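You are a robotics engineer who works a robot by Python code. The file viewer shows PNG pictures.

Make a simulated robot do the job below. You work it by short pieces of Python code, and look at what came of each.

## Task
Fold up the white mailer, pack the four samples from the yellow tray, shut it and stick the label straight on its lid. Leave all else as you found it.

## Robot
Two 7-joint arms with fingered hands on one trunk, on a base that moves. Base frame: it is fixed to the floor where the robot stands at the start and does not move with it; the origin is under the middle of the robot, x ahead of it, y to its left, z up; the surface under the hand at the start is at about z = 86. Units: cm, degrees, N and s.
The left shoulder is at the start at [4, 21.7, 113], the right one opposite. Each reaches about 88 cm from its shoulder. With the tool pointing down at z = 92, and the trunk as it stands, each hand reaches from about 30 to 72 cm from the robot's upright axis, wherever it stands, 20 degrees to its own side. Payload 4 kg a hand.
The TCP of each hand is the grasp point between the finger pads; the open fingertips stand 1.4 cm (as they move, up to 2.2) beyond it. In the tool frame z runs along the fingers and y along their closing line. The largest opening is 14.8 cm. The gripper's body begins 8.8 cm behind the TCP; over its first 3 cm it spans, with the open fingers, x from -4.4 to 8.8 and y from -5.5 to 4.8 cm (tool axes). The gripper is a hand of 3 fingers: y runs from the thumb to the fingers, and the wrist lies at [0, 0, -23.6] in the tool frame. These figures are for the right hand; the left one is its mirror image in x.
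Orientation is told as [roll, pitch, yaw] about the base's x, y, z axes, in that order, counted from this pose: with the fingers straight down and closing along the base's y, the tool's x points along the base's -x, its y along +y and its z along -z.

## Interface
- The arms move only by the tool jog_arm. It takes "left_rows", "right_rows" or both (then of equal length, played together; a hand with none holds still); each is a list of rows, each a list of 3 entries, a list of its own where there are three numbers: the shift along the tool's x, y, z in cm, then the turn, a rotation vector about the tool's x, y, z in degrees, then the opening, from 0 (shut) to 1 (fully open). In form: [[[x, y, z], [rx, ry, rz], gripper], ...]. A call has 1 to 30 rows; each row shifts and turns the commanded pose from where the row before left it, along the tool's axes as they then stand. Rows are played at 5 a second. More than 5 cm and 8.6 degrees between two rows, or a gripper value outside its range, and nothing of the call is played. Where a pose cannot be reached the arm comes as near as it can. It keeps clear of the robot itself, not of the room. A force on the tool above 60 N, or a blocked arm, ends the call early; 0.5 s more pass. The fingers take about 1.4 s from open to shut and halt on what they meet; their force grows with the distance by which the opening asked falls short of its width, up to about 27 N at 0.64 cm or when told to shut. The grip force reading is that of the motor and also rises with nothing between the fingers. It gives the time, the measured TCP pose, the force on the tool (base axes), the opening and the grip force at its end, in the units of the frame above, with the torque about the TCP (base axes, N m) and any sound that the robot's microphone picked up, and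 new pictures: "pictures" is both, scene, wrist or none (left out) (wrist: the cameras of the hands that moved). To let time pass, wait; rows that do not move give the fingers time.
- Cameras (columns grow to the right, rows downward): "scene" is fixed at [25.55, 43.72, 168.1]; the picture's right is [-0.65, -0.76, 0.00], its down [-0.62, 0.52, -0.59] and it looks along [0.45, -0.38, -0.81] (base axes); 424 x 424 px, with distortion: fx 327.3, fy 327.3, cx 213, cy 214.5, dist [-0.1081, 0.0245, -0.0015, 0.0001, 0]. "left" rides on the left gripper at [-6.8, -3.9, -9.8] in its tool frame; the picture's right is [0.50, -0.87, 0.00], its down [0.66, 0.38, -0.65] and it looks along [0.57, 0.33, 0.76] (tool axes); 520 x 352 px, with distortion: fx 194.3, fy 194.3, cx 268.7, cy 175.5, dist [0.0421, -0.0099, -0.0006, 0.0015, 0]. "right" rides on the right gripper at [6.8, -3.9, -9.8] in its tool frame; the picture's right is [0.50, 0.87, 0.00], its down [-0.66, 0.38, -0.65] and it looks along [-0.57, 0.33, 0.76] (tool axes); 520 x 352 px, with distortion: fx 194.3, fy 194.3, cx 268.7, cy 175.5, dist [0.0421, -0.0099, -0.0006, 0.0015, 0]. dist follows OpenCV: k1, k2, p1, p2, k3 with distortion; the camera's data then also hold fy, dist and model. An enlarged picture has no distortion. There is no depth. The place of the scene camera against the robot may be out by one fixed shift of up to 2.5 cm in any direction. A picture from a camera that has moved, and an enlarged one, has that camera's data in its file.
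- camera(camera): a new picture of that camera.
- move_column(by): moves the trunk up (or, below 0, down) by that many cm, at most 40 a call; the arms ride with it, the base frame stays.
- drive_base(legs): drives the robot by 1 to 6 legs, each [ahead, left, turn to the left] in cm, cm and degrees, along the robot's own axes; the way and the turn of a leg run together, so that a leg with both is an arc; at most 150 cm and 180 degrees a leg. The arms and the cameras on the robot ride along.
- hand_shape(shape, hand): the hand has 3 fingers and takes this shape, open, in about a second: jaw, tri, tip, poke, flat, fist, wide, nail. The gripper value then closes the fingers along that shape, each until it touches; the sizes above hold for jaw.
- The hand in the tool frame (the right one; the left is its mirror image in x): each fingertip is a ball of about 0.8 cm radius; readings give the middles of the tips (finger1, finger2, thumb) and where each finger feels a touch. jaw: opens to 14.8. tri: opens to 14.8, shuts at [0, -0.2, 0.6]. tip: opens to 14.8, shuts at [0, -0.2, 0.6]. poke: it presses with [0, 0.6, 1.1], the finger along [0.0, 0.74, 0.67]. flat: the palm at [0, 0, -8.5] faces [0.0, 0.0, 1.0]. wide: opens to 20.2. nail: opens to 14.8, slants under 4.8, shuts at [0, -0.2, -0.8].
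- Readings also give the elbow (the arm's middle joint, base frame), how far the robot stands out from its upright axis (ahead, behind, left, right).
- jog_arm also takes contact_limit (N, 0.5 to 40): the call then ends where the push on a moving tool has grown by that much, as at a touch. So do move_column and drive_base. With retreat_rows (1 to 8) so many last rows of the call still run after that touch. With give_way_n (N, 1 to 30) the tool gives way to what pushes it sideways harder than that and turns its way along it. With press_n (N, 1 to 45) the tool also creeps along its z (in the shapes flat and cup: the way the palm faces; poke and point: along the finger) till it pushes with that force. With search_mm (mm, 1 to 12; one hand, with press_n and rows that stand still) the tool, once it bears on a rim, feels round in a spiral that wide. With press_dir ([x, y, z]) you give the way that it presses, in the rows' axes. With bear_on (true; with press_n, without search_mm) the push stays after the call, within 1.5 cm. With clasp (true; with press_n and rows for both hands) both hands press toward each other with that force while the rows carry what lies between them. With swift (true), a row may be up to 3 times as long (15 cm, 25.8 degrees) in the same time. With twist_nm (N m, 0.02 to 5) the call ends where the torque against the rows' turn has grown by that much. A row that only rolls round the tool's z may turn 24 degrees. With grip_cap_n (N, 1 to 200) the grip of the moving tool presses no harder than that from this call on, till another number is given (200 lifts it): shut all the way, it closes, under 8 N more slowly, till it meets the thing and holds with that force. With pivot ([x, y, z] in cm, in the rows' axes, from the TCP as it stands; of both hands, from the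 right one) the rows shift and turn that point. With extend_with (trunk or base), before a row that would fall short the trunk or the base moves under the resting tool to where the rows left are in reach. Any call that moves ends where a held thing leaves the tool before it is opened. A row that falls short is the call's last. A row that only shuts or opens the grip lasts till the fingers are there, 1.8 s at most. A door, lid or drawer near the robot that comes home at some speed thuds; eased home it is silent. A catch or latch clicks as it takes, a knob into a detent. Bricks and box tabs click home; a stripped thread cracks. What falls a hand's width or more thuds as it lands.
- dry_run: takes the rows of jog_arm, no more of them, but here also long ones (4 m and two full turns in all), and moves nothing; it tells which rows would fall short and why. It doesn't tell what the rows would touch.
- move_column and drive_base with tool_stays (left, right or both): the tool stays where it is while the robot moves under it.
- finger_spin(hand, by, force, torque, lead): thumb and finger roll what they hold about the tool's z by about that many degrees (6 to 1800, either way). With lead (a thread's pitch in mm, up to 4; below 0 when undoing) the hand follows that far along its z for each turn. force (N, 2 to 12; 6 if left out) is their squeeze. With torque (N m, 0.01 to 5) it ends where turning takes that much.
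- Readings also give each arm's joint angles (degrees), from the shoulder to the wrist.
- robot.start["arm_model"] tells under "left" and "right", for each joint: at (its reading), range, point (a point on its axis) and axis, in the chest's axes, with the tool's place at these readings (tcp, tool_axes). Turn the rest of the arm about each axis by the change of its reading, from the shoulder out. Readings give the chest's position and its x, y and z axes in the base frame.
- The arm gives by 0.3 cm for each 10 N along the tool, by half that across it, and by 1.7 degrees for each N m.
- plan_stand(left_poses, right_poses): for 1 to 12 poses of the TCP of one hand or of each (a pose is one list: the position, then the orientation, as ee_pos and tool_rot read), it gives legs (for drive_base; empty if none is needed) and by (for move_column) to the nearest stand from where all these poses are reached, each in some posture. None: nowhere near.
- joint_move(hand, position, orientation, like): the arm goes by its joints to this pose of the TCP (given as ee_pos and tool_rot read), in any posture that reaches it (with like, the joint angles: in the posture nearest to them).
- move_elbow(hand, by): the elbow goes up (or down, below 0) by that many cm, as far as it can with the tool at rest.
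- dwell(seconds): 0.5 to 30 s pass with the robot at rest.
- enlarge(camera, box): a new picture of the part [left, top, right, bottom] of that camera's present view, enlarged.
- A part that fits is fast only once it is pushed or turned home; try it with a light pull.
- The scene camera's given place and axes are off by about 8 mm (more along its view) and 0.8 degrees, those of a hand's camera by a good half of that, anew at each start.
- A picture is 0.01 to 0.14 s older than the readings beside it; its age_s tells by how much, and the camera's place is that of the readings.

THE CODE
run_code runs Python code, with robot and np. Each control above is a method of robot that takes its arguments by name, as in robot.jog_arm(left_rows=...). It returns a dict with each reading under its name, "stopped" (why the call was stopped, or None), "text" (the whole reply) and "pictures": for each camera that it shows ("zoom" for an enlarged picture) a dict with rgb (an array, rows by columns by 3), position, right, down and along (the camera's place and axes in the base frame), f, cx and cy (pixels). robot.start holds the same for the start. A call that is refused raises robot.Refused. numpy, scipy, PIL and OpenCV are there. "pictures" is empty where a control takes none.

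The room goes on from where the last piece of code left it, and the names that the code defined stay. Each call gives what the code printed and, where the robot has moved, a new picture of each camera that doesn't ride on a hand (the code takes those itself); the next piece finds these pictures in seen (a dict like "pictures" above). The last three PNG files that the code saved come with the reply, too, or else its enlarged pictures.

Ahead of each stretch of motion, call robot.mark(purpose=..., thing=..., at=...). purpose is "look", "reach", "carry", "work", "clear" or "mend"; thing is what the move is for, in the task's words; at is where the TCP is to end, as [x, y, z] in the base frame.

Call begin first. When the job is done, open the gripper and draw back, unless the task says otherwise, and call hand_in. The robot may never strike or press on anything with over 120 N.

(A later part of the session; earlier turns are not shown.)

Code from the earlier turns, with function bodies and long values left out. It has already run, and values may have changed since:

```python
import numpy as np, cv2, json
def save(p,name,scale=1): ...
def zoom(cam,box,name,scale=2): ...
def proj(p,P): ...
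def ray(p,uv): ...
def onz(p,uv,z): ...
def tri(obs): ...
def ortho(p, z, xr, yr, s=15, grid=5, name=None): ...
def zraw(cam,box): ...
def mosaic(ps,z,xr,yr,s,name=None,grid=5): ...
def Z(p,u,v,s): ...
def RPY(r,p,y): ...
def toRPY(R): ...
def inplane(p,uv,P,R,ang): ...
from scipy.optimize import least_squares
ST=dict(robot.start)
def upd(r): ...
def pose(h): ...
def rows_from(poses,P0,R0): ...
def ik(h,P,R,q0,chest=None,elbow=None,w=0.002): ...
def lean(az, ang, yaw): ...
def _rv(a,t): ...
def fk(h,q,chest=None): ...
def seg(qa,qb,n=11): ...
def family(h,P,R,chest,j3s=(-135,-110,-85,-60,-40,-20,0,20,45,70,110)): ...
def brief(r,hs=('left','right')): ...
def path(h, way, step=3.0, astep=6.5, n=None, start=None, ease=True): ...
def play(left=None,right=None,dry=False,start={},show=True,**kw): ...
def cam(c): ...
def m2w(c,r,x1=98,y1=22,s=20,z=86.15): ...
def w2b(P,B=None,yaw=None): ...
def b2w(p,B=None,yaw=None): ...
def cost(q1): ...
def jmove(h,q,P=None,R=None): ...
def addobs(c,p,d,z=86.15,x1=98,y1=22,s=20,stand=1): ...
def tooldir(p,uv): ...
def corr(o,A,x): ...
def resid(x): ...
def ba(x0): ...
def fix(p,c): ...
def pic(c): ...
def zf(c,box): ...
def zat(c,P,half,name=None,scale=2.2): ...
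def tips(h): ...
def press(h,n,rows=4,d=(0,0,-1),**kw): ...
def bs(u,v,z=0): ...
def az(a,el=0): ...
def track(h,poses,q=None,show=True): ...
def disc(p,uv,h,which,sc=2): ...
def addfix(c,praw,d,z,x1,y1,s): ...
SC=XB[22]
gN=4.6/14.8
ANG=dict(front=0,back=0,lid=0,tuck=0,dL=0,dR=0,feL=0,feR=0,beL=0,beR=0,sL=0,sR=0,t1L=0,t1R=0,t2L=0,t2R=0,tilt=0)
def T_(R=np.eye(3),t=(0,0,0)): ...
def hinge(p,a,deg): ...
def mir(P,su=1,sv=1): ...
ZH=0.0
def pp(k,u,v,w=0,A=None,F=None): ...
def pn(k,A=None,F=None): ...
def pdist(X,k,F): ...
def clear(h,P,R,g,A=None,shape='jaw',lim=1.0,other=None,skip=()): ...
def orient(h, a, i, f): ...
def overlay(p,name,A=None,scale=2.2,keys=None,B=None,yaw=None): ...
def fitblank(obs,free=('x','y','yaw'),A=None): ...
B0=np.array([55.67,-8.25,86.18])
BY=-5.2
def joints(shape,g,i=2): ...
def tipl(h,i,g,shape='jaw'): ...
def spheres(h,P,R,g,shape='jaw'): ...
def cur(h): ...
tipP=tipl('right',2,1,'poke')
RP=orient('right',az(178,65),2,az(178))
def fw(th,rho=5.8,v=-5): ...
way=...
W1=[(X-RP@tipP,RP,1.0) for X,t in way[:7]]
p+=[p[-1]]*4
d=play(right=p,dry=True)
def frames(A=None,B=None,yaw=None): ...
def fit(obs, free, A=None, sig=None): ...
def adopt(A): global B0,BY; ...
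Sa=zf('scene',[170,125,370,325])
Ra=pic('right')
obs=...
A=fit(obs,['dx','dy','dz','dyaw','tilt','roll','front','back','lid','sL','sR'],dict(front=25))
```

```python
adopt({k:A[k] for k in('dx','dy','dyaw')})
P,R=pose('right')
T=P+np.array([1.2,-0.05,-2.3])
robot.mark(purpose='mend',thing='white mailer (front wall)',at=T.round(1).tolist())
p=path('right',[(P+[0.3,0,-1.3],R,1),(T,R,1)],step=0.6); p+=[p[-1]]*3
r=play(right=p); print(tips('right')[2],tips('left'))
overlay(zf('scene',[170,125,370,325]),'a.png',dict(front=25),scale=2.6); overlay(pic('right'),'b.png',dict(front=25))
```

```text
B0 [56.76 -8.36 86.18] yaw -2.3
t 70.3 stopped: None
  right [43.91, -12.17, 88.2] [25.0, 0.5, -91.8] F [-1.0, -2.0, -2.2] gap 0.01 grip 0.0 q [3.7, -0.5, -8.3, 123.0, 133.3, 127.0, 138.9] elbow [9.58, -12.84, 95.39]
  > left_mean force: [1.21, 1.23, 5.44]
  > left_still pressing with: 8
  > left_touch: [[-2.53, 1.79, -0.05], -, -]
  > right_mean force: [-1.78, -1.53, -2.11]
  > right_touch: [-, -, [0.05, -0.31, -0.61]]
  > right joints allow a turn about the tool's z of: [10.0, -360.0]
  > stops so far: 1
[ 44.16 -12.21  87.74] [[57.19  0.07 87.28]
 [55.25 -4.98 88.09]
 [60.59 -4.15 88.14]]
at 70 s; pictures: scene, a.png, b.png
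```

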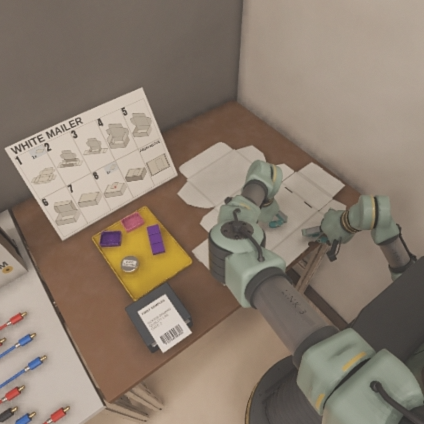

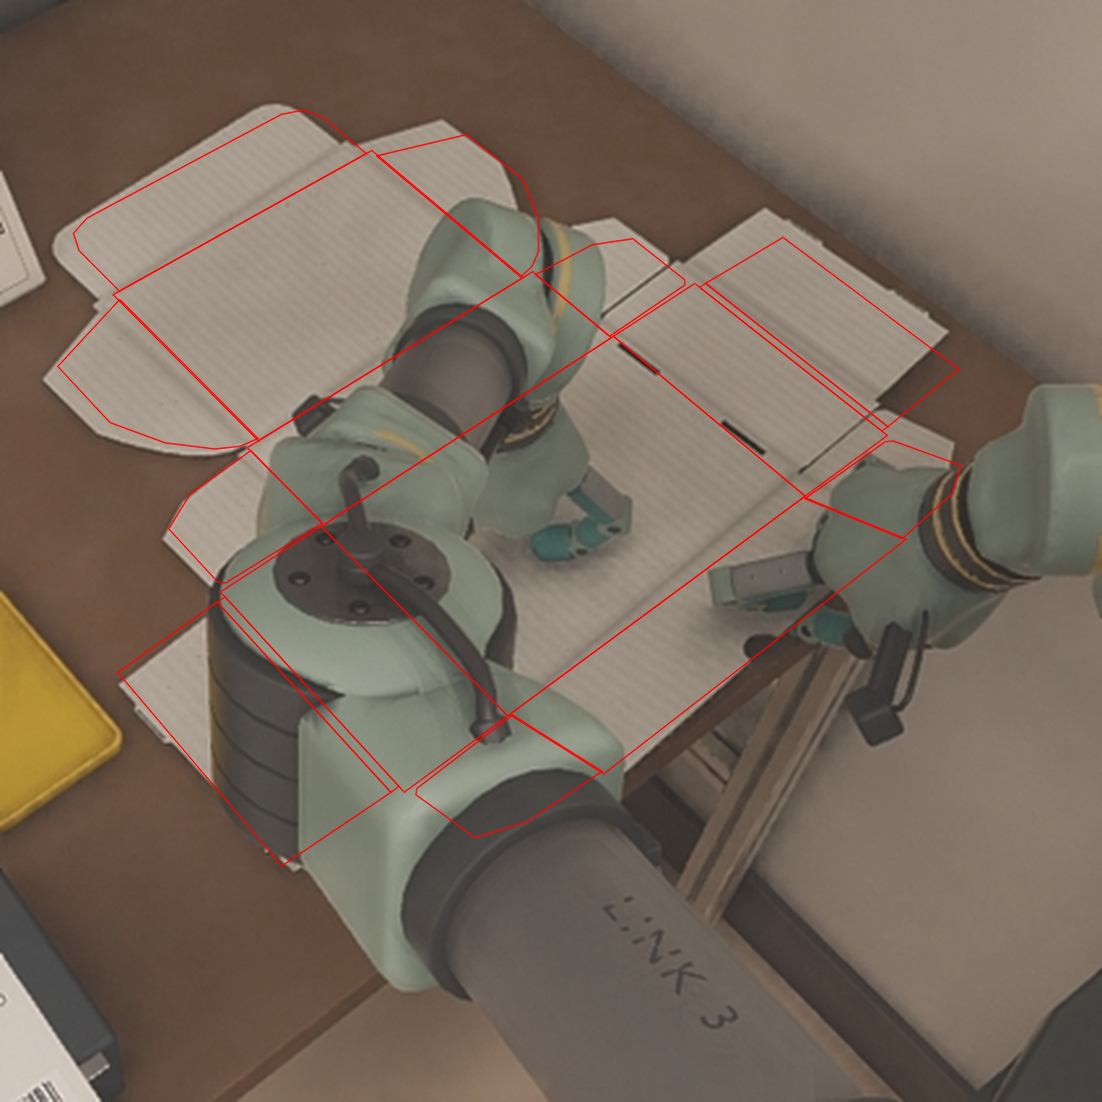

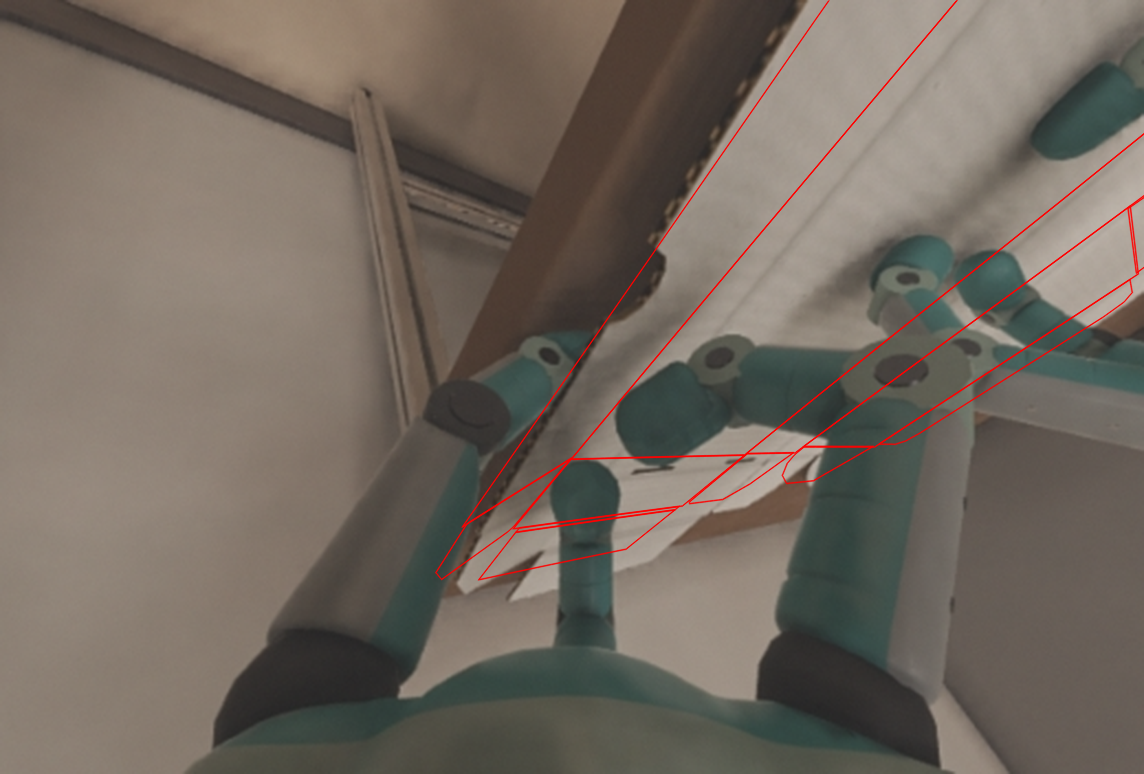

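```python
Sa=zf('scene',[170,125,370,325]);Ra=pic('right')
obs=[(Sa,2.6,'base',(4.06,-11.25),(638,359)),(Sa,2.6,'base',(-4.06,-11.25),(743,437)),(Sa,2.6,'iR',(7.1,-26.65),(765,208)),(Sa,2.6,'iR',(-7.1,-26.65),(949,331)),
(Sa,2.6,'iL',(7.1,26.65),(119,685)),(Sa,2.6,'beL',(13.03,18.82),(163,539)),(Sa,2.6,'beR',(13.03,-18.82),(614,218)),(Sa,2.6,'dL',(27.02,16.95),(43,380)),(Sa,2.6,'dR',(27.02,-16.95),(442,120)),
(Sa,2.6,'lid',(29.8,10.85),(94,305)),(Sa,2.6,'lid',(29.8,-10.85),(346,141)),(Sa,2.6,'base',(-7.85,-11.7),(801,472)),(Sa,2.6,'feR',(-13.03,-18.82),(953,441)),
(Ra,2.2,'front',(-14.8,1.05),(657,249)),(Ra,2.2,'front',(-14.8,-1.05),(605,326)),(Ra,2.2,'iR',(-7.1,-26.65),(508,600))]
A=fit(obs,['dx','dy','dz','dyaw','tilt','roll','front','back','sL'],dict(front=15))
adopt({k:A[k] for k in('dx','dy','dyaw')})
print(w2b(tips('left')),w2b(tips('right')[2]))
for v in (3,1.5,0):
    RH=orient('left',az(0,90),2,az(BY)); PH=bs(1.6,v,0.1)
    print(PH,clear('left',PH,RH,gN,dict(front=130),'nail',lim=1.0)); play(left=path('left',[(PH+[0,0,2],RH,gN),(PH,RH,gN)]),dry=True)
```

```text
{'dx': (0.47, 0.1), 'dy': (0.12, 0.1), 'dz': (0.7, 0.1), 'dyaw': (2.5, 0.1), 'tilt': (-0.83, 0.5), 'roll': (-2.21, 0.2), 'front': (16.36, 1.2), 'back': (0.58, 0.8), 'sL': (1.64, 1.0)} max err 0.19
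B0 [57.23 -8.24 86.18] yaw 0.2
[[-0.01  8.31  1.1 ]
 [-1.98  3.27  1.91]
 [ 3.37  4.09  1.96]] [-13.09  -3.94   1.56]
[58.81 -5.27 86.28] {'f0-base': 0.3, 'tip0-base': 0.0, 'f1-base': 0.3, 'tip1-base': 0.0, 'f2-base': 0.3, 'tip2-base': 0.0, 'f2-back': 0.9, 'f0-front': 0.8, 'f1-front': 0.8, 'f0-table': 0.5, 'tip0-table': 0.3, 'f1-table': 0.5, 'tip1-table': 0.3, 'f2-table': 0.5, 'tip2-table': 0.3}
left hand would fall short: row 6 (row 6: joint 2 at its end (1 is at the shoulder); short by 0.9 cm and 0.0 degrees; the last pose is in reach with the trunk moved by -5.0 cm; with extend_with the robot looks for a place from which the rows are in reach)
left fingertips at the last pose, as now bent (base frame): [[57.0, -2.5, 86.7], [57.0, -7.9, 86.7], [61.7, -5.3, 86.7]]
[58.81 -6.75 86.28] {'f0-base': 0.3, 'tip0-base': 0.0, 'f1-base': 0.3, 'tip1-base': 0.0, 'f2-base': 0.3, 'tip2-base': 0.0, 'f2-back': 0.9, 'f0-front': 0.8, 'f1-front': 0.8, 'f0-table': 0.5, 'tip0-table': 0.3, 'f1-table': 0.5, 'tip1-table': 0.3, 'f2-table': 0.5, 'tip2-table': 0.3}
left hand would fall short: row 5, 6 (row 5: joint 2 at its end (1 is at the shoulder); short by 0.3 cm and 3.0 degrees; the last pose is in reach with the trunk moved by -5.0 cm; with extend_with the robot looks for a place from which the rows are in reach)
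left fingertips at the last pose, as now bent (base frame): [[57.0, -4.0, 86.7], [57.0, -9.4, 86.7], [61.7, -6.8, 86.7]]
[58.81 -8.24 86.28] {'f0-base': 0.3, 'tip0-base': 0.0, 'f1-base': 0.3, 'tip1-base': 0.0, 'f2-base': 0.3, 'tip2-base': 0.0, 'f2-back': 0.9, 'f0-front': 0.8, 'f1-front': 0.8, 'f0-table': 0.5, 'tip0-table': 0.3, 'f1-table': 0.5, 'tip1-table': 0.3, 'f2-table': 0.5, 'tip2-table': 0.3}
left hand would fall short: row 4, 5, 6 (row 4: joint 2 at its end (1 is at the shoulder); short by 0.5 cm and 3.0 degrees; the last pose is in reach with the trunk moved by -10.0 cm; with extend_with the robot looks for a place from which the rows are in reach)
left fingertips at the last pose, as now bent (base frame): [[57.0, -5.5, 86.7], [57.0, -10.9, 86.7], [61.7, -8.3, 86.7]]
at 70 s; pictures: scene, 221_zoom.png
```

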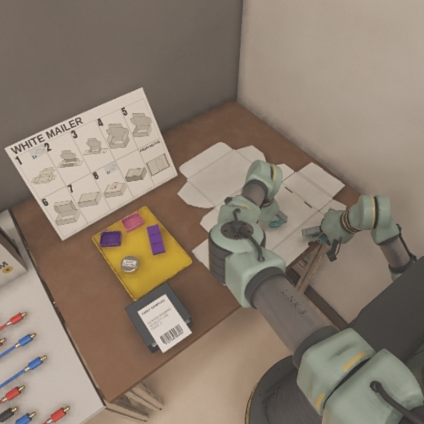

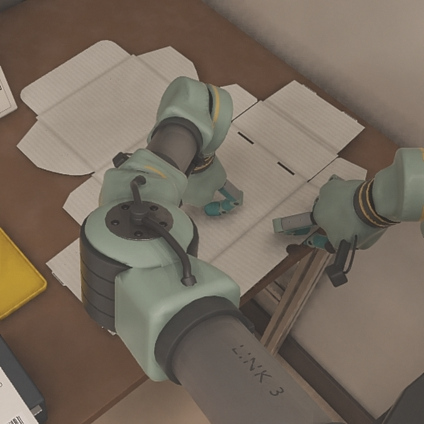

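```python
RH=orient('left',az(0,90),2,az(BY)); PH=bs(1.6,2.5,0.1)
robot.mark(purpose='mend',thing='white mailer',at=PH.round(1).tolist())
r=upd(robot.move_column(by=-7,tool_stays='both')); brief(r)
P,R=pose('left')
p=path('left',[(P+[0.2,-0.4,1.3],R,gN),(PH+[0,0,2.2],RH,gN)],step=1.0,astep=4)
d=play(left=p,dry=True); play(left=path('left',[(PH+[0,0,2],RH,gN),(PH,RH,gN)]),dry=True)
if 'every row' in d['text'] and not r['stopped']:
    r=play(left=p); print(ST['right_ft_force'],tips('right')[2])
    overlay(zf('scene',[170,125,370,325]),'a.png',dict(front=12),scale=2.6); overlay(pic('right'),'b.png',dict(front=12))
```

```text
t 72.2 stopped: None
  left [57.53, -3.15, 87.03] [-5.2, 8.0, 69.6] F [0.8, 3.4, 6.9] gap 4.71 grip 0.0 q [79.3, 2.3, -99.8, 64.2, -116.4, 78.9, 26.2] elbow [43.95, 24.85, 117.47]
  right [43.92, -12.18, 88.19] [25.0, 0.5, -91.8] F [-0.1, -1.0, -2.8] gap 0.01 grip 0.0 q [14.3, 11.4, -19.1, 131.2, 122.2, 156.8, 134.6] elbow [15.16, -21.13, 90.72]
  > left_still pressing with: 8
  > left_touch: [[-2.34, 1.57, 0.09], -, -]
  > right_touch: [-, -, [-0.06, -0.41, -0.69]]
  > stops so far: 1
every row is in reach
left fingertips at the last pose, as now bent (base frame): [[57.3, -3.1, 88.8], [57.2, -8.4, 88.9], [61.9, -5.8, 88.8]]
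every row is in reach
left fingertips at the last pose, as now bent (base frame): [[57.3, -3.2, 86.6], [57.2, -8.5, 86.7], [61.9, -5.8, 86.6]]
t 75.4 stopped: None
  left [58.86, -5.72, 88.01] [0.4, 0.5, 89.8] F [-0.4, -0.2, 0.0] gap 4.78 grip 0.0 q [80.7, -12.2, -102.5, 39.5, -114.1, 90.5, 31.0] elbow [41.71, 15.79, 118.29]
  > right_touch: [-, -, [-0.03, -0.78, -1.07]]
  > left joints allow a turn about the tool's z of: [200.0, -150.0]
  > stops so far: 1
[-0.5, -0.3, -0.8] [ 44.21 -12.33  87.71]
at 75 s; pictures: scene, a.png, b.png
```

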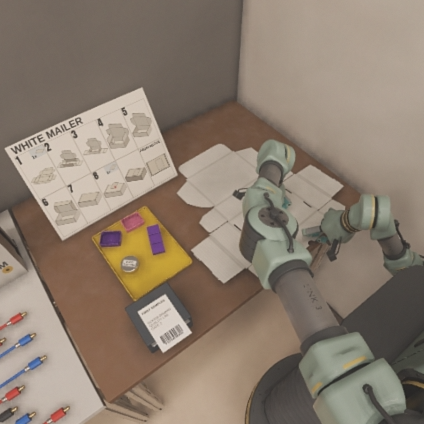

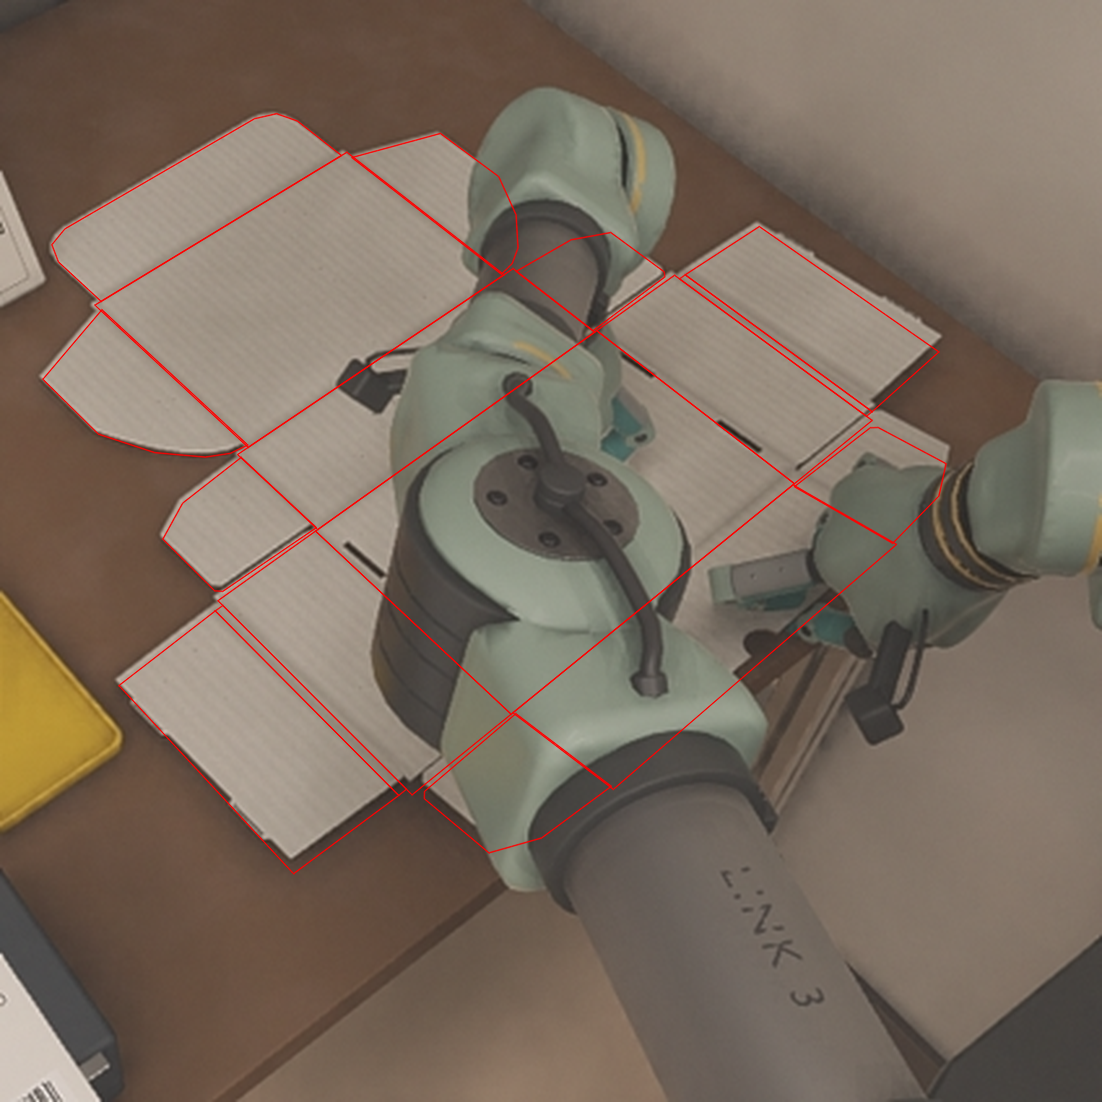

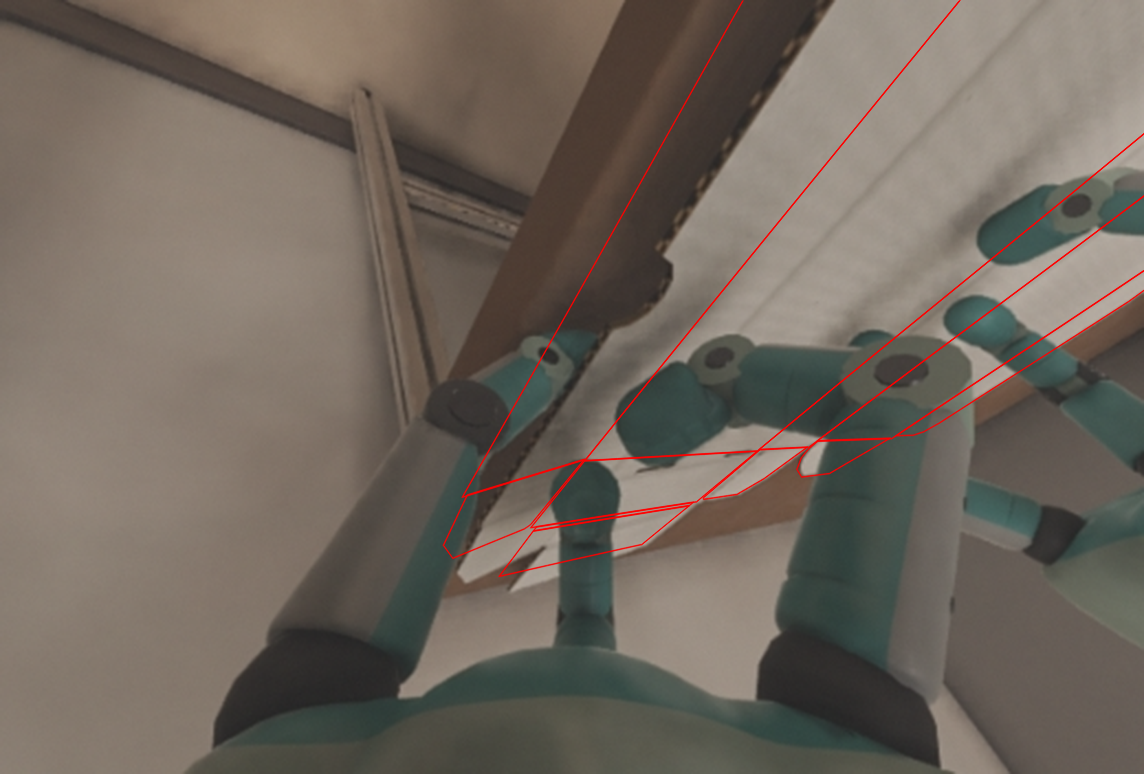

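```python
Sa=zf('scene',[170,125,370,325]);Ra=pic('right')
obs=[(Sa,2.6,'base',(-4.06,-11.25),(739,436)),(Sa,2.6,'iR',(7.1,-26.65),(757,222)),(Sa,2.6,'iR',(-7.1,-26.65),(942,336)),
(Sa,2.6,'iL',(7.1,26.65),(115,679)),(Sa,2.6,'iL',(-7.1,26.65),(291,860)),(Sa,2.6,'beL',(13.03,18.82),(160,535)),(Sa,2.6,'dL',(27.02,16.95),(39,377)),(Sa,2.6,'dR',(27.02,-16.95),(438,130)),
(Sa,2.6,'lid',(29.8,10.85),(91,303)),(Sa,2.6,'base',(-7.85,-11.7),(797,470)),(Sa,2.6,'feR',(-13.03,-18.82),(949,447)),
(Ra,2.2,'front',(-14.8,1.05),(664,255)),(Ra,2.2,'front',(-14.8,-1.05),(610,331)),(Ra,2.2,'iR',(-7.1,-26.65),(508,592))]
A=fit(obs,['dx','dy','dz','dyaw','tilt','roll','front'],dict(front=12))
robot.mark(purpose='work',thing='white mailer',at=PH.round(1).tolist())
P,R=pose('left')
p=path('left',[(PH+[0,0,0.1],RH,gN)],step=0.4,ease=False); p+=[p[-1]]*4
r=play(left=p,press_n=25,bear_on=True); print(ST['left_fingertips'],tips('left'),tips('right')[2])
overlay(zf('scene',[170,125,370,325]),'a.png',dict(front=27),scale=2.6); overlay(pic('right'),'b.png',dict(front=27))
```

```text
{'dx': (0.11, 0.1), 'dy': (0.14, 0.1), 'dz': (1.08, 0.1), 'dyaw': (0.13, 0.1), 'tilt': (-1.91, 0.2), 'roll': (0.2, 0.2), 'front': (12.77, 1.0)} max err 0.25
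t 77.8 stopped: None
  left [59.14, -5.9, 85.77] [-0.8, 0.1, 90.6] F [4.1, 1.8, 24.4] gap 4.0 grip 0.9 q [77.7, -15.3, -103.2, 32.1, -114.4, 88.1, 29.0] elbow [40.63, 14.27, 116.67]
  > left_mean force: [3.81, 1.69, 23.11]
  > left_still pressing with: 25
  > left_touch: [[-1.99, 1.28, -0.58], [1.98, 1.17, -0.61], [0.11, -2.54, -0.58]]
  > right_mean force: [-0.69, -0.47, -5.0]
  > right_touch: [-, -, [-0.01, 0.17, -0.07]]
  > left joints allow a turn about the tool's z of: [200.0, -150.0]
  > stops so far: 1
[[-2.02, 1.12, -1.28], [2.04, 1.13, -1.26], [0.0, -2.67, -1.27]] [[57.98 -3.89 87.03]
 [58.01 -7.95 87.02]
 [61.79 -5.87 87.08]] [ 44.28 -12.21  87.7 ]
at 78 s; pictures: scene, a.png, b.png
```

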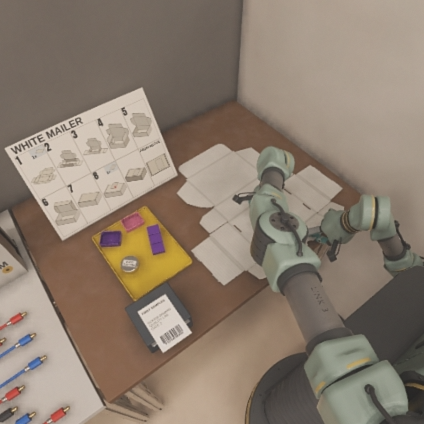

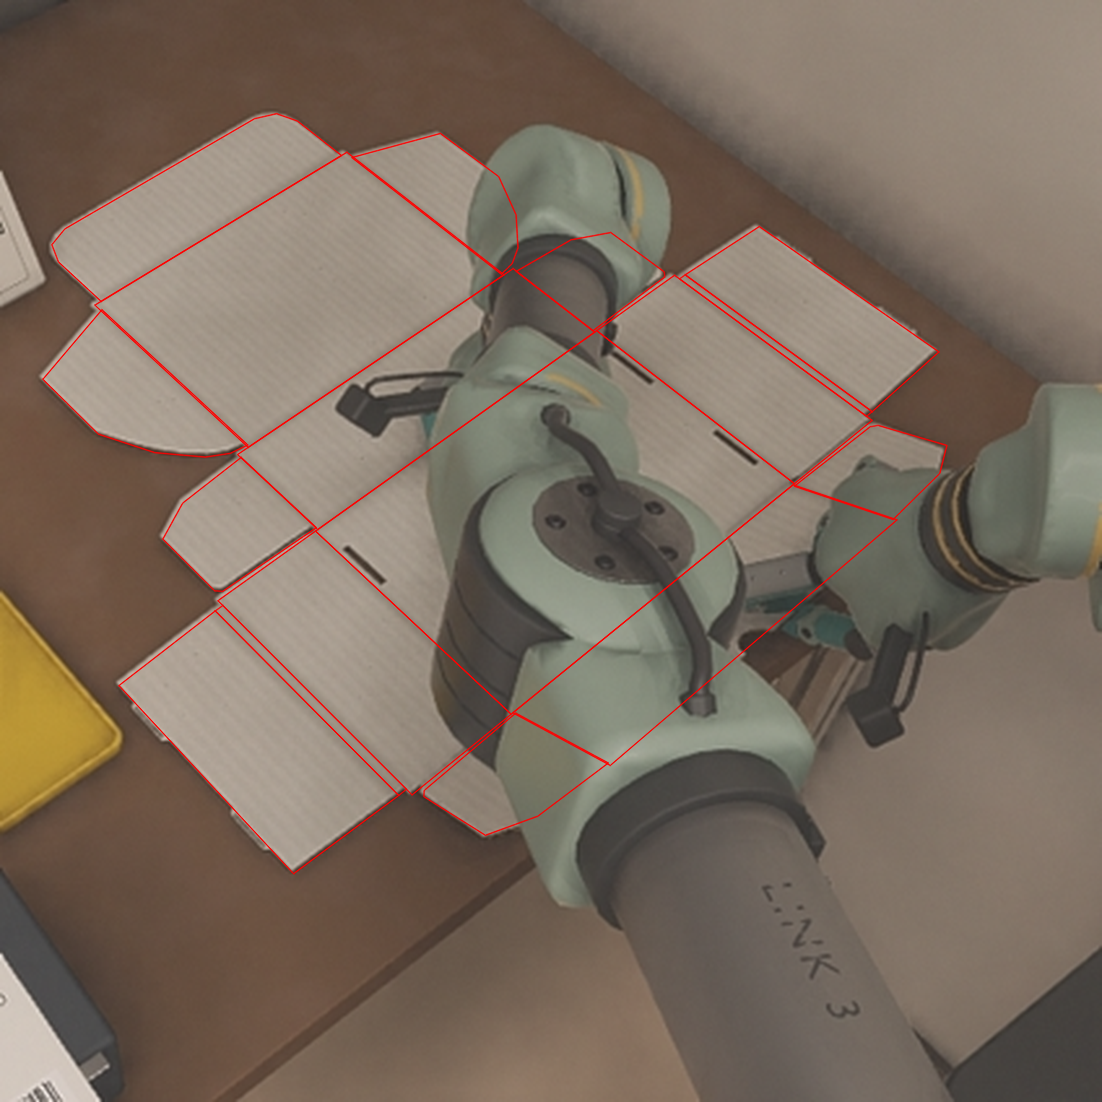

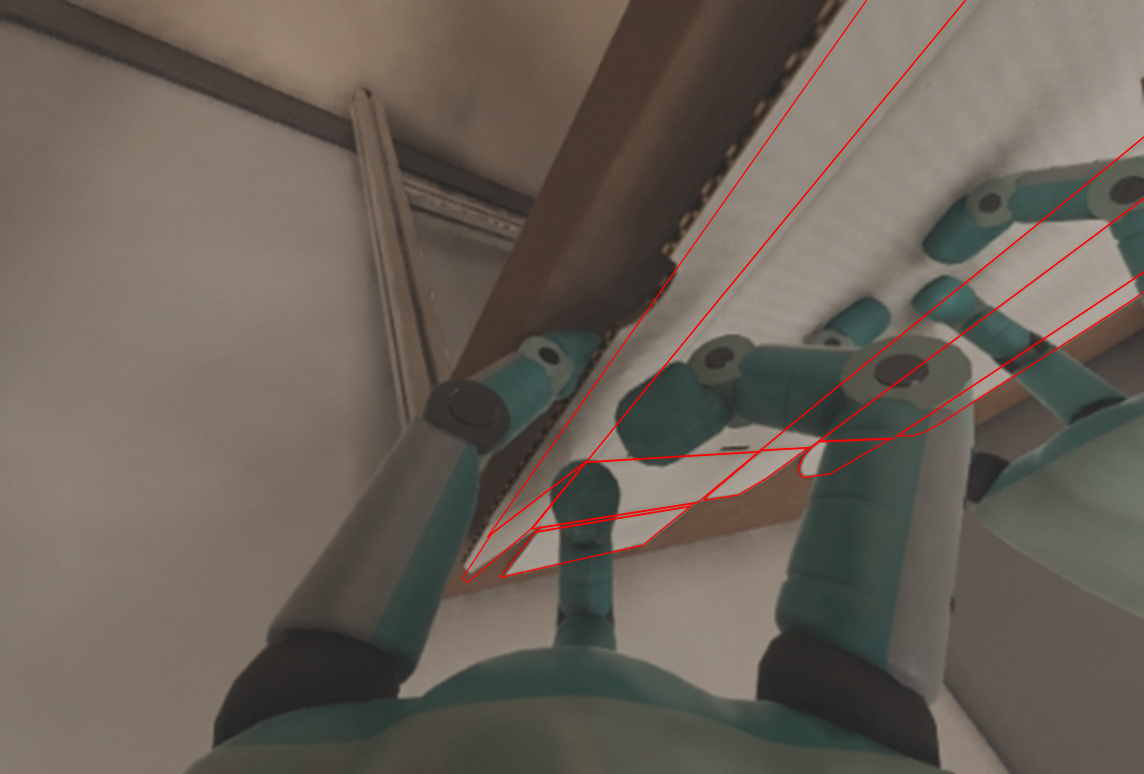

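```python
def fw(th,rho=5.3,v=-4.0,off=1.0): return pp('front',-7.8-rho/SC,v,-off,dict(front=th))
P,R=pose('right')
way=[(fw(t),t) for t in (40,55,70,85,98)]
for X,t in way: print(t,X,clear('right',X-R@tipP,R,1,dict(front=t),'poke',other=cur('left')))
p=path('right',[(X-R@tipP,R,1) for X,t in way],step=0.8); p+=[p[-1]]*3
d=play(right=p,dry=True)
if 'every row' in d['text']:
    robot.mark(purpose='work',thing='white mailer (front wall)',at=p[-1][0].round(1).tolist())
    r=play(right=p); print(tips('right')[2])
    overlay(zf('scene',[170,125,370,325]),'a.png',dict(front=98),scale=2.6); overlay(pic('right'),'b.png',dict(front=98)); overlay(pic('left'),'c.png',dict(front=98))
```

```text
40 [ 44.82 -12.23  88.82] {'f0-front': 0.7, 'tip0-front': 0.7, 'f1-front': 0.7, 'tip1-front': 0.7, 'f2-front': 0.2, 'tip2-front': -0.1}
55 [ 45.66 -12.23  89.95] {'f0-front': 0.6, 'tip0-front': 0.8, 'f1-front': 0.6, 'tip1-front': 0.8, 'f2-front': 0.5, 'tip2-front': -0.1}
70 [ 46.77 -12.23  90.82] {'f0-front': 0.7, 'f1-front': 0.7, 'f2-front': 0.6, 'tip2-front': -0.1}
85 [ 48.06 -12.22  91.37] {'f0-front': 1.0, 'f1-front': 1.0, 'f2-front': 0.8, 'tip2-front': -0.1}
98 [ 49.27 -12.22  91.57] {'f2-front': 0.8, 'tip2-front': -0.1}
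every row is in reach
right fingertips at the last pose, as now bent (base frame): [[48.2, -10.5, 95.3], [48.1, -13.9, 95.2], [48.9, -12.2, 91.3]]
t 80.7 stopped: None
  right [48.5, -12.23, 91.74] [25.0, 0.5, -91.8] F [-4.6, 1.4, -2.1] gap 0.01 grip 0.1 q [26.6, 15.5, -24.0, 124.6, 126.3, 162.1, 137.9] elbow [21.83, -23.84, 94.17]
  > left_mean force: [3.01, 0.32, 25.01]
  > left_still pressing with: 25
  > left_touch: [[-1.99, 1.24, -0.53], [2.01, 1.19, -0.55], [-0.03, -2.57, -0.43]]
  > right_mean force: [-4.65, 0.77, -1.99]
  > right_touch: [-, -, [0.06, 0.59, 0.72]]
  > right joints allow a turn about the tool's z of: [40.0, -350.0]
  > stops so far: 1
[ 48.84 -12.26  91.15]
at 81 s; pictures: scene, a.png, b.png, c.png
```

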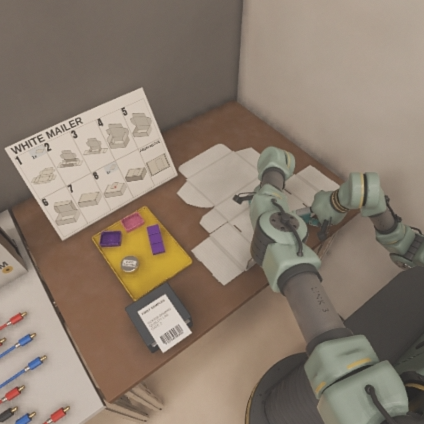

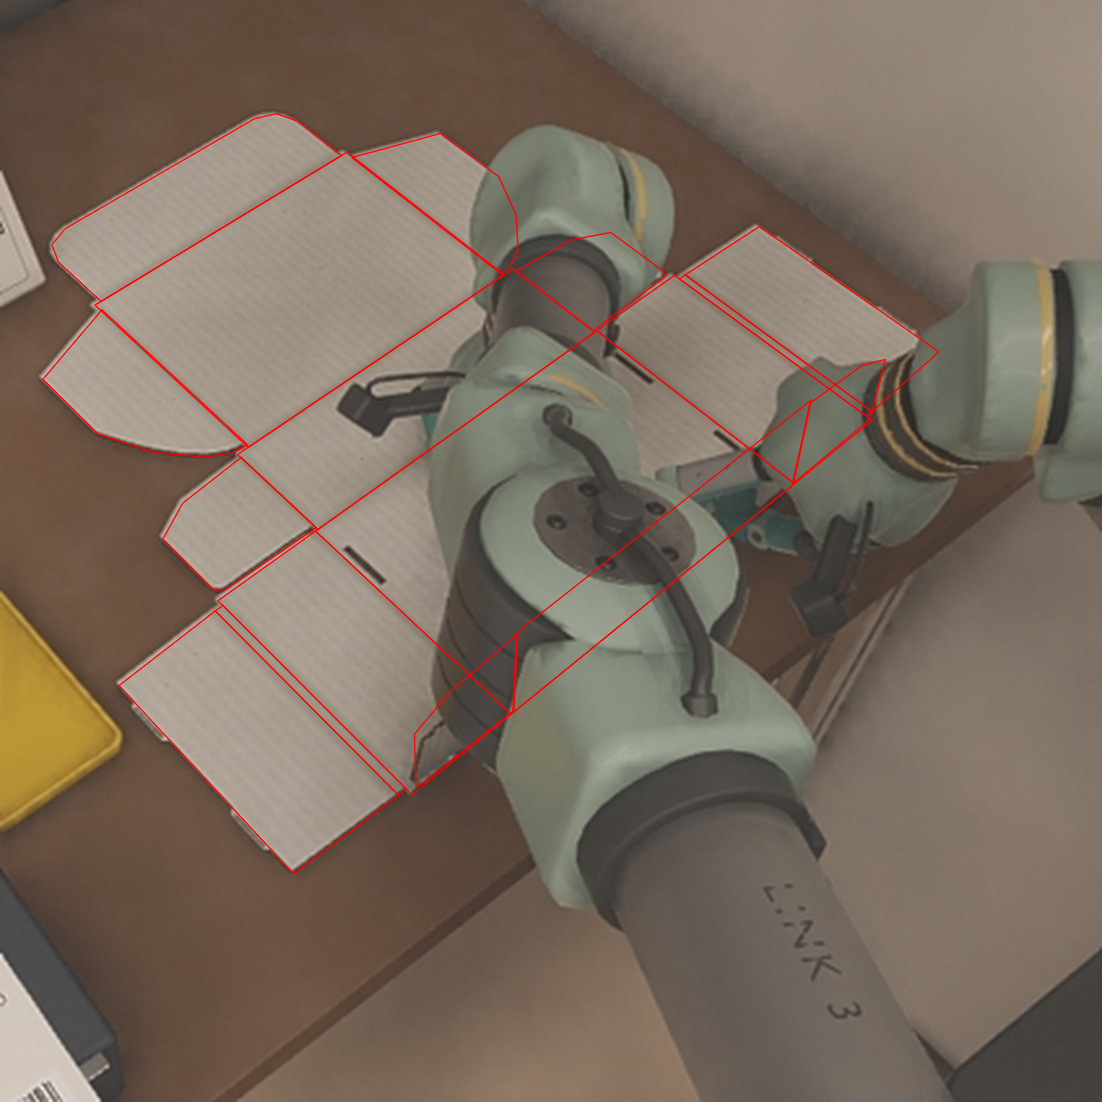

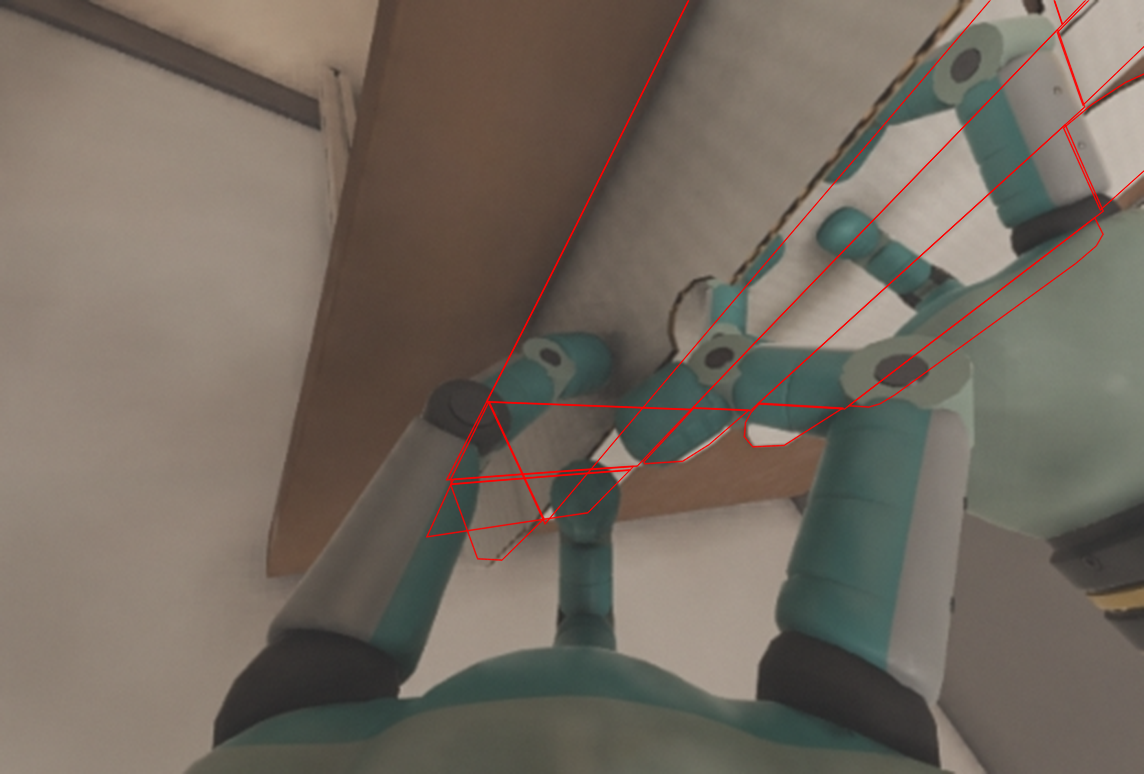

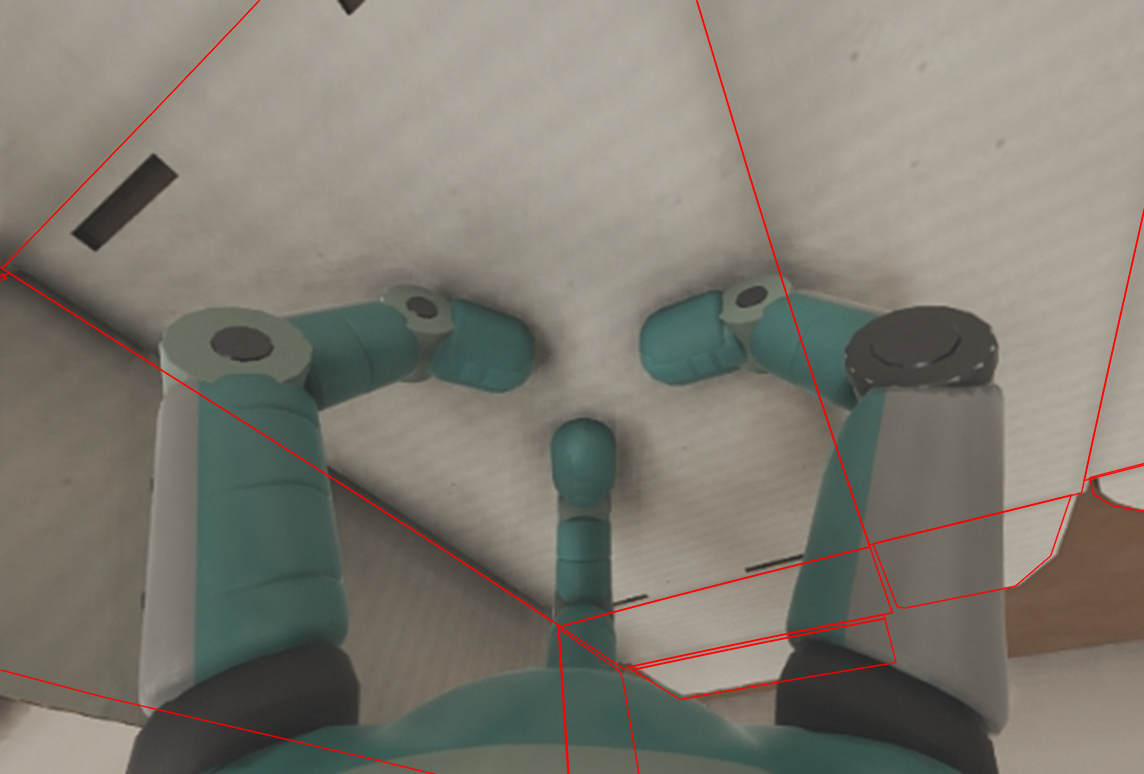

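```python
Ra=pic('right');La=pic('left')
TOPF=((-14.8,-11),(-14.8,11))
A=fit([(Ra,2.2,'front',TOPF,(968,2)),(Ra,2.2,'front',TOPF,(850,140)),(Ra,2.2,'front',(-14.8,1.05),(738,283)),(La,2.2,'front',TOPF,(30,699)),(La,2.2,'front',TOPF,(140,723))],['front'],dict(front=94))
P,R=pose('right')
T=P+[0.75,0,0.0]
p=path('right',[(T,R,1)],step=0.4); p+=[p[-1]]*2
robot.mark(purpose='work',thing='white mailer (front wall)',at=T.round(1).tolist())
r=play(right=p); Ra=pic('right'); overlay(Ra,'a.png',dict(front=100),keys=['front','feR'])
P,R=pose('right'); T=P+[-2.0,-0.6,0]
robot.mark(purpose='clear',thing='white mailer (front wall)',at=T.round(1).tolist())
p=path('right',[(T,R,1)],step=0.8); p+=[p[-1]]*2
r=play(right=p); Rb=pic('right'); overlay(Rb,'b.png',dict(front=90),keys=['front','feR']); overlay(pic('left'),'c.png',dict(front=90),keys=['front','feR'])
```

```text
{'front': (93.49, 0.8)} max err 0.08
t 82.0 stopped: None
  right [49.17, -12.13, 92.06] [25.0, 0.6, -91.8] F [-4.4, 0.8, -1.9] gap 0.01 grip 0.0 q [27.1, 14.5, -23.3, 123.2, 126.5, 161.1, 137.4] elbow [21.93, -23.29, 94.19]
  > left_mean force: [2.96, 0.06, 25.09]
  > left_still pressing with: 25
  > left_touch: [[-2.02, 1.24, -0.52], [2.05, 1.19, -0.47], [0.06, -2.64, -0.47]]
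  > right_mean force: [-4.2, 0.65, -1.69]
  > right_touch: [-, -, [0.21, 0.41, 1.13]]
  > right joints allow a turn about the tool's z of: [40.0, -350.0]
  > stops so far: 1
t 84.0 stopped: None
  right [47.33, -12.75, 91.94] [25.0, 0.5, -91.8] F [-2.6, 0.3, 0.2] gap 0.01 grip 0.1 q [25.6, 17.4, -24.1, 127.4, 125.8, 164.2, 137.4] elbow [20.79, -25.09, 94.14]
  > left_mean force: [2.93, 0.62, 25.44]
  > left_still pressing with: 25
  > left_touch: [[-1.94, 1.19, -0.48], [2.01, 1.24, -0.47], [0.07, -2.76, -0.53]]
  > right_mean force: [-2.22, 1.05, -0.51]
  > right_touch: [-, -, [0.05, 0.7, 0.75]]
  > right joints allow a turn about the tool's z of: [30.0, -350.0]
  > stops so far: 1
at 84 s; pictures: scene, a.png, b.png, c.png
```

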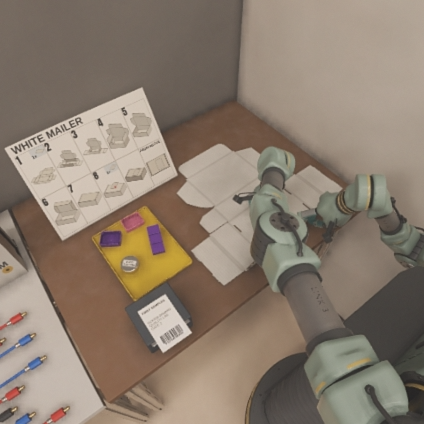

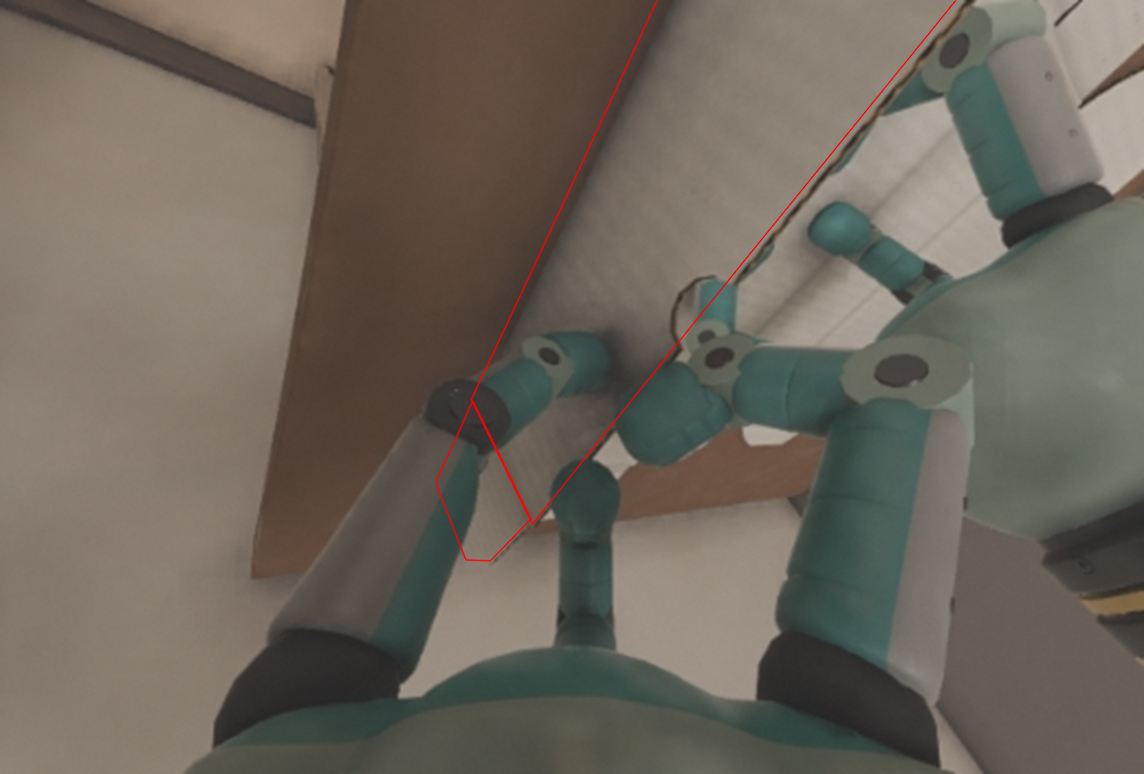

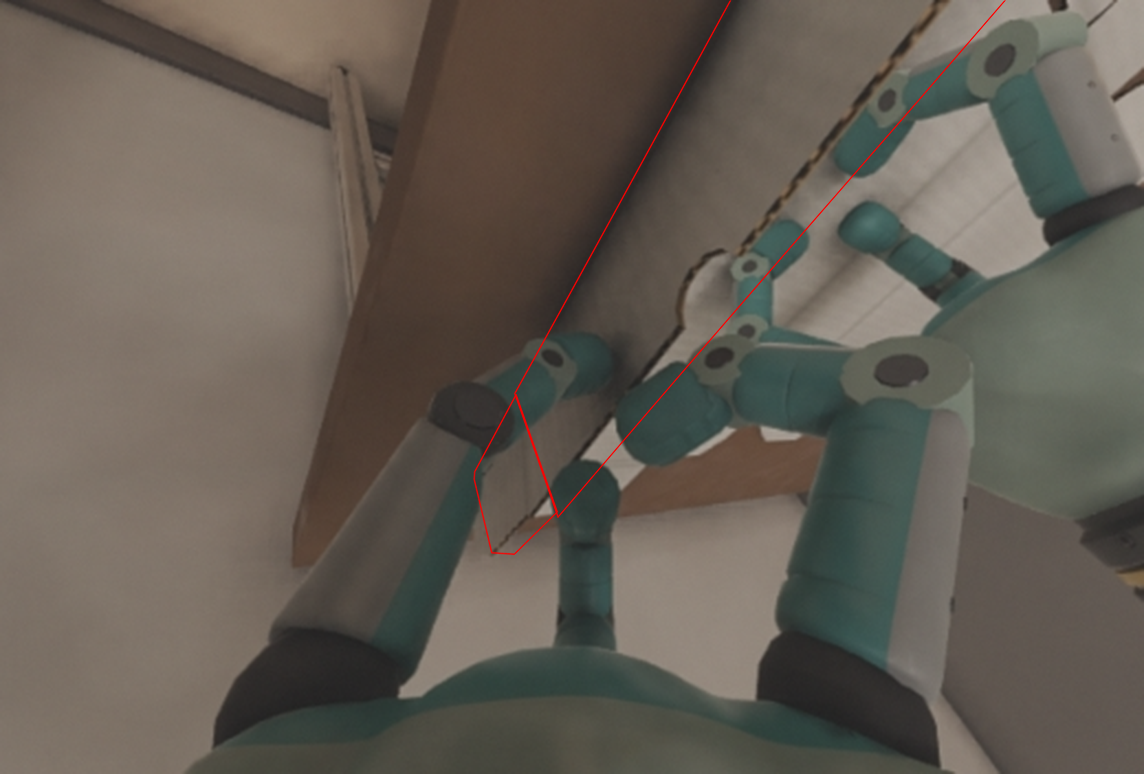

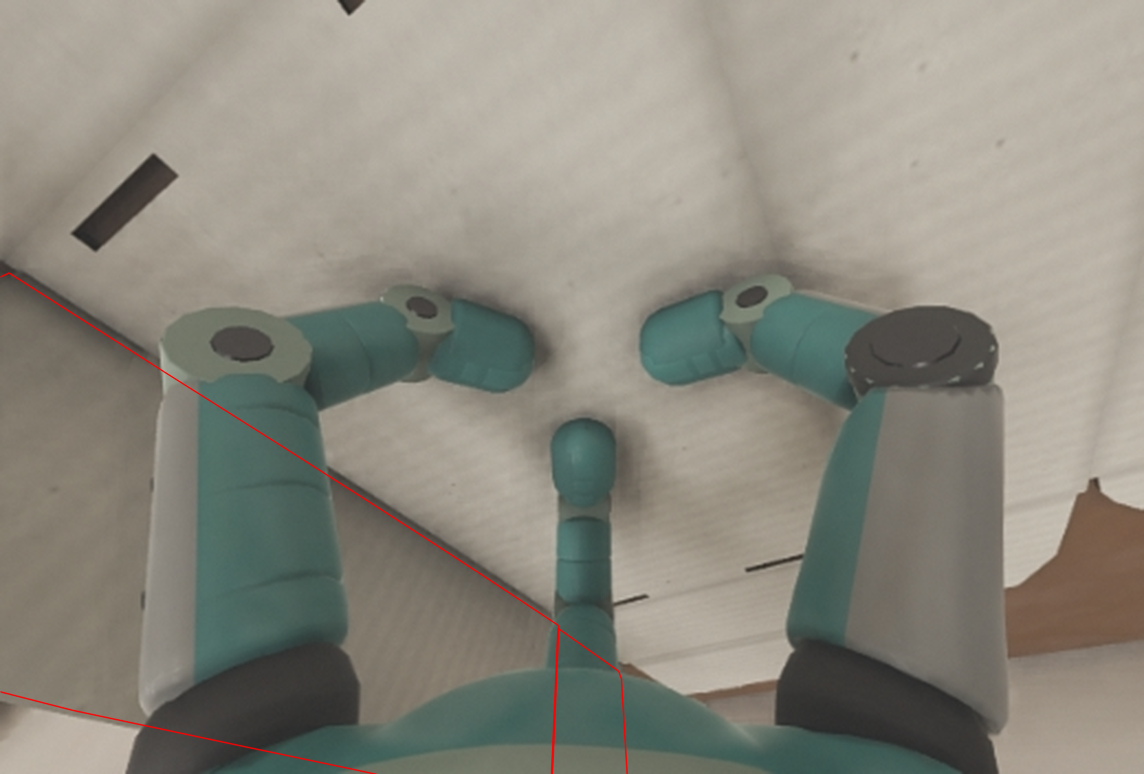

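```python
def curn(h):
    P,R=pose(h); t=np.array(ST[h+'_fingertips']); sh=ST[h+'_shape']
    if sh=='poke': return spheres(h,P,R,1,sh)
    g=(np.hypot(t[:,0],t[:,1]).mean()-0.8)/7.4
    return spheres(h,P,R,g,sh)
P,R=pose('right')
SK=[(a,b) for a in('tip0','f0','tip1','tip2','f1','f2') for b in('base','table')]
R2=orient('right',az(183,60),2,az(183))
way=[(fw(t,5.3,v,0.75),t,Rr) for t,v,Rr in ((95,-5.5,R),(110,-6.8,R2),(125,-7,R2),(135,-7,R2),(143,-7,R2))]
for X,t,Rr in way: print(t,X,clear('right',X-Rr@tipP,Rr,1,dict(front=t),'poke',other=curn('left')),clear('left',*pose('left'),0.23,dict(front=t),'nail',skip=SK))
p=path('right',[(X-Rr@tipP,Rr,1) for X,t,Rr in way],step=0.8); p+=[p[-1]]*3
d=play(right=p,dry=True);track('right',p);
```

```text
95 [ 49.24 -13.71  91.53] {'f2-front': 0.6, 'tip2-front': -0.3} {'f2-back': 0.8}
110 [ 50.64 -14.99  91.42] {'f2-front': 0.6, 'tip2-front': -0.3} {'f2-back': 0.8}
125 [ 51.96 -15.18  90.95] {'f2-front': 0.6, 'tip2-front': -0.3} {'f2-back': 0.8}
135 [ 52.75 -15.18  90.46] {'f2-front': 0.5, 'tip2-front': -0.3, 'f0-hand': 0.9} {'f2-back': 0.8, 'f0-front': 0.9, 'f1-front': 1.0}
143 [ 53.31 -15.18  89.97] {'f2-front': 0.4, 'tip2-front': -0.3, 'f0-hand': 0.3} {'f2-back': 0.8, 'f0-front': 0.1, 'f1-front': 0.1}
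every row is in reach
right fingertips at the last pose, as now bent (base frame): [[51.9, -13.7, 93.5], [52.1, -17.1, 93.4], [53.1, -15.3, 89.7]]
    [ 25.  16. -22. 125. 127. 161. 137.] 0.0 [ 21. -24.  94.]
    [ 24.  13. -17. 123. 130. 155. 134.] 0.0 [ 20. -22.  93.]
    [ 22.   8. -10. 121. 136. 143. 132.] 0.0 [ 19. -20.  92.]
    [ 22.   6.  -8. 117. 137. 138. 132.] 0.0 [ 20. -18.  92.]
    [ 22.   5.  -7. 116. 138. 136. 132.] 0.0 [ 20. -18.  92.]
at 84 s; pictures: scene
```

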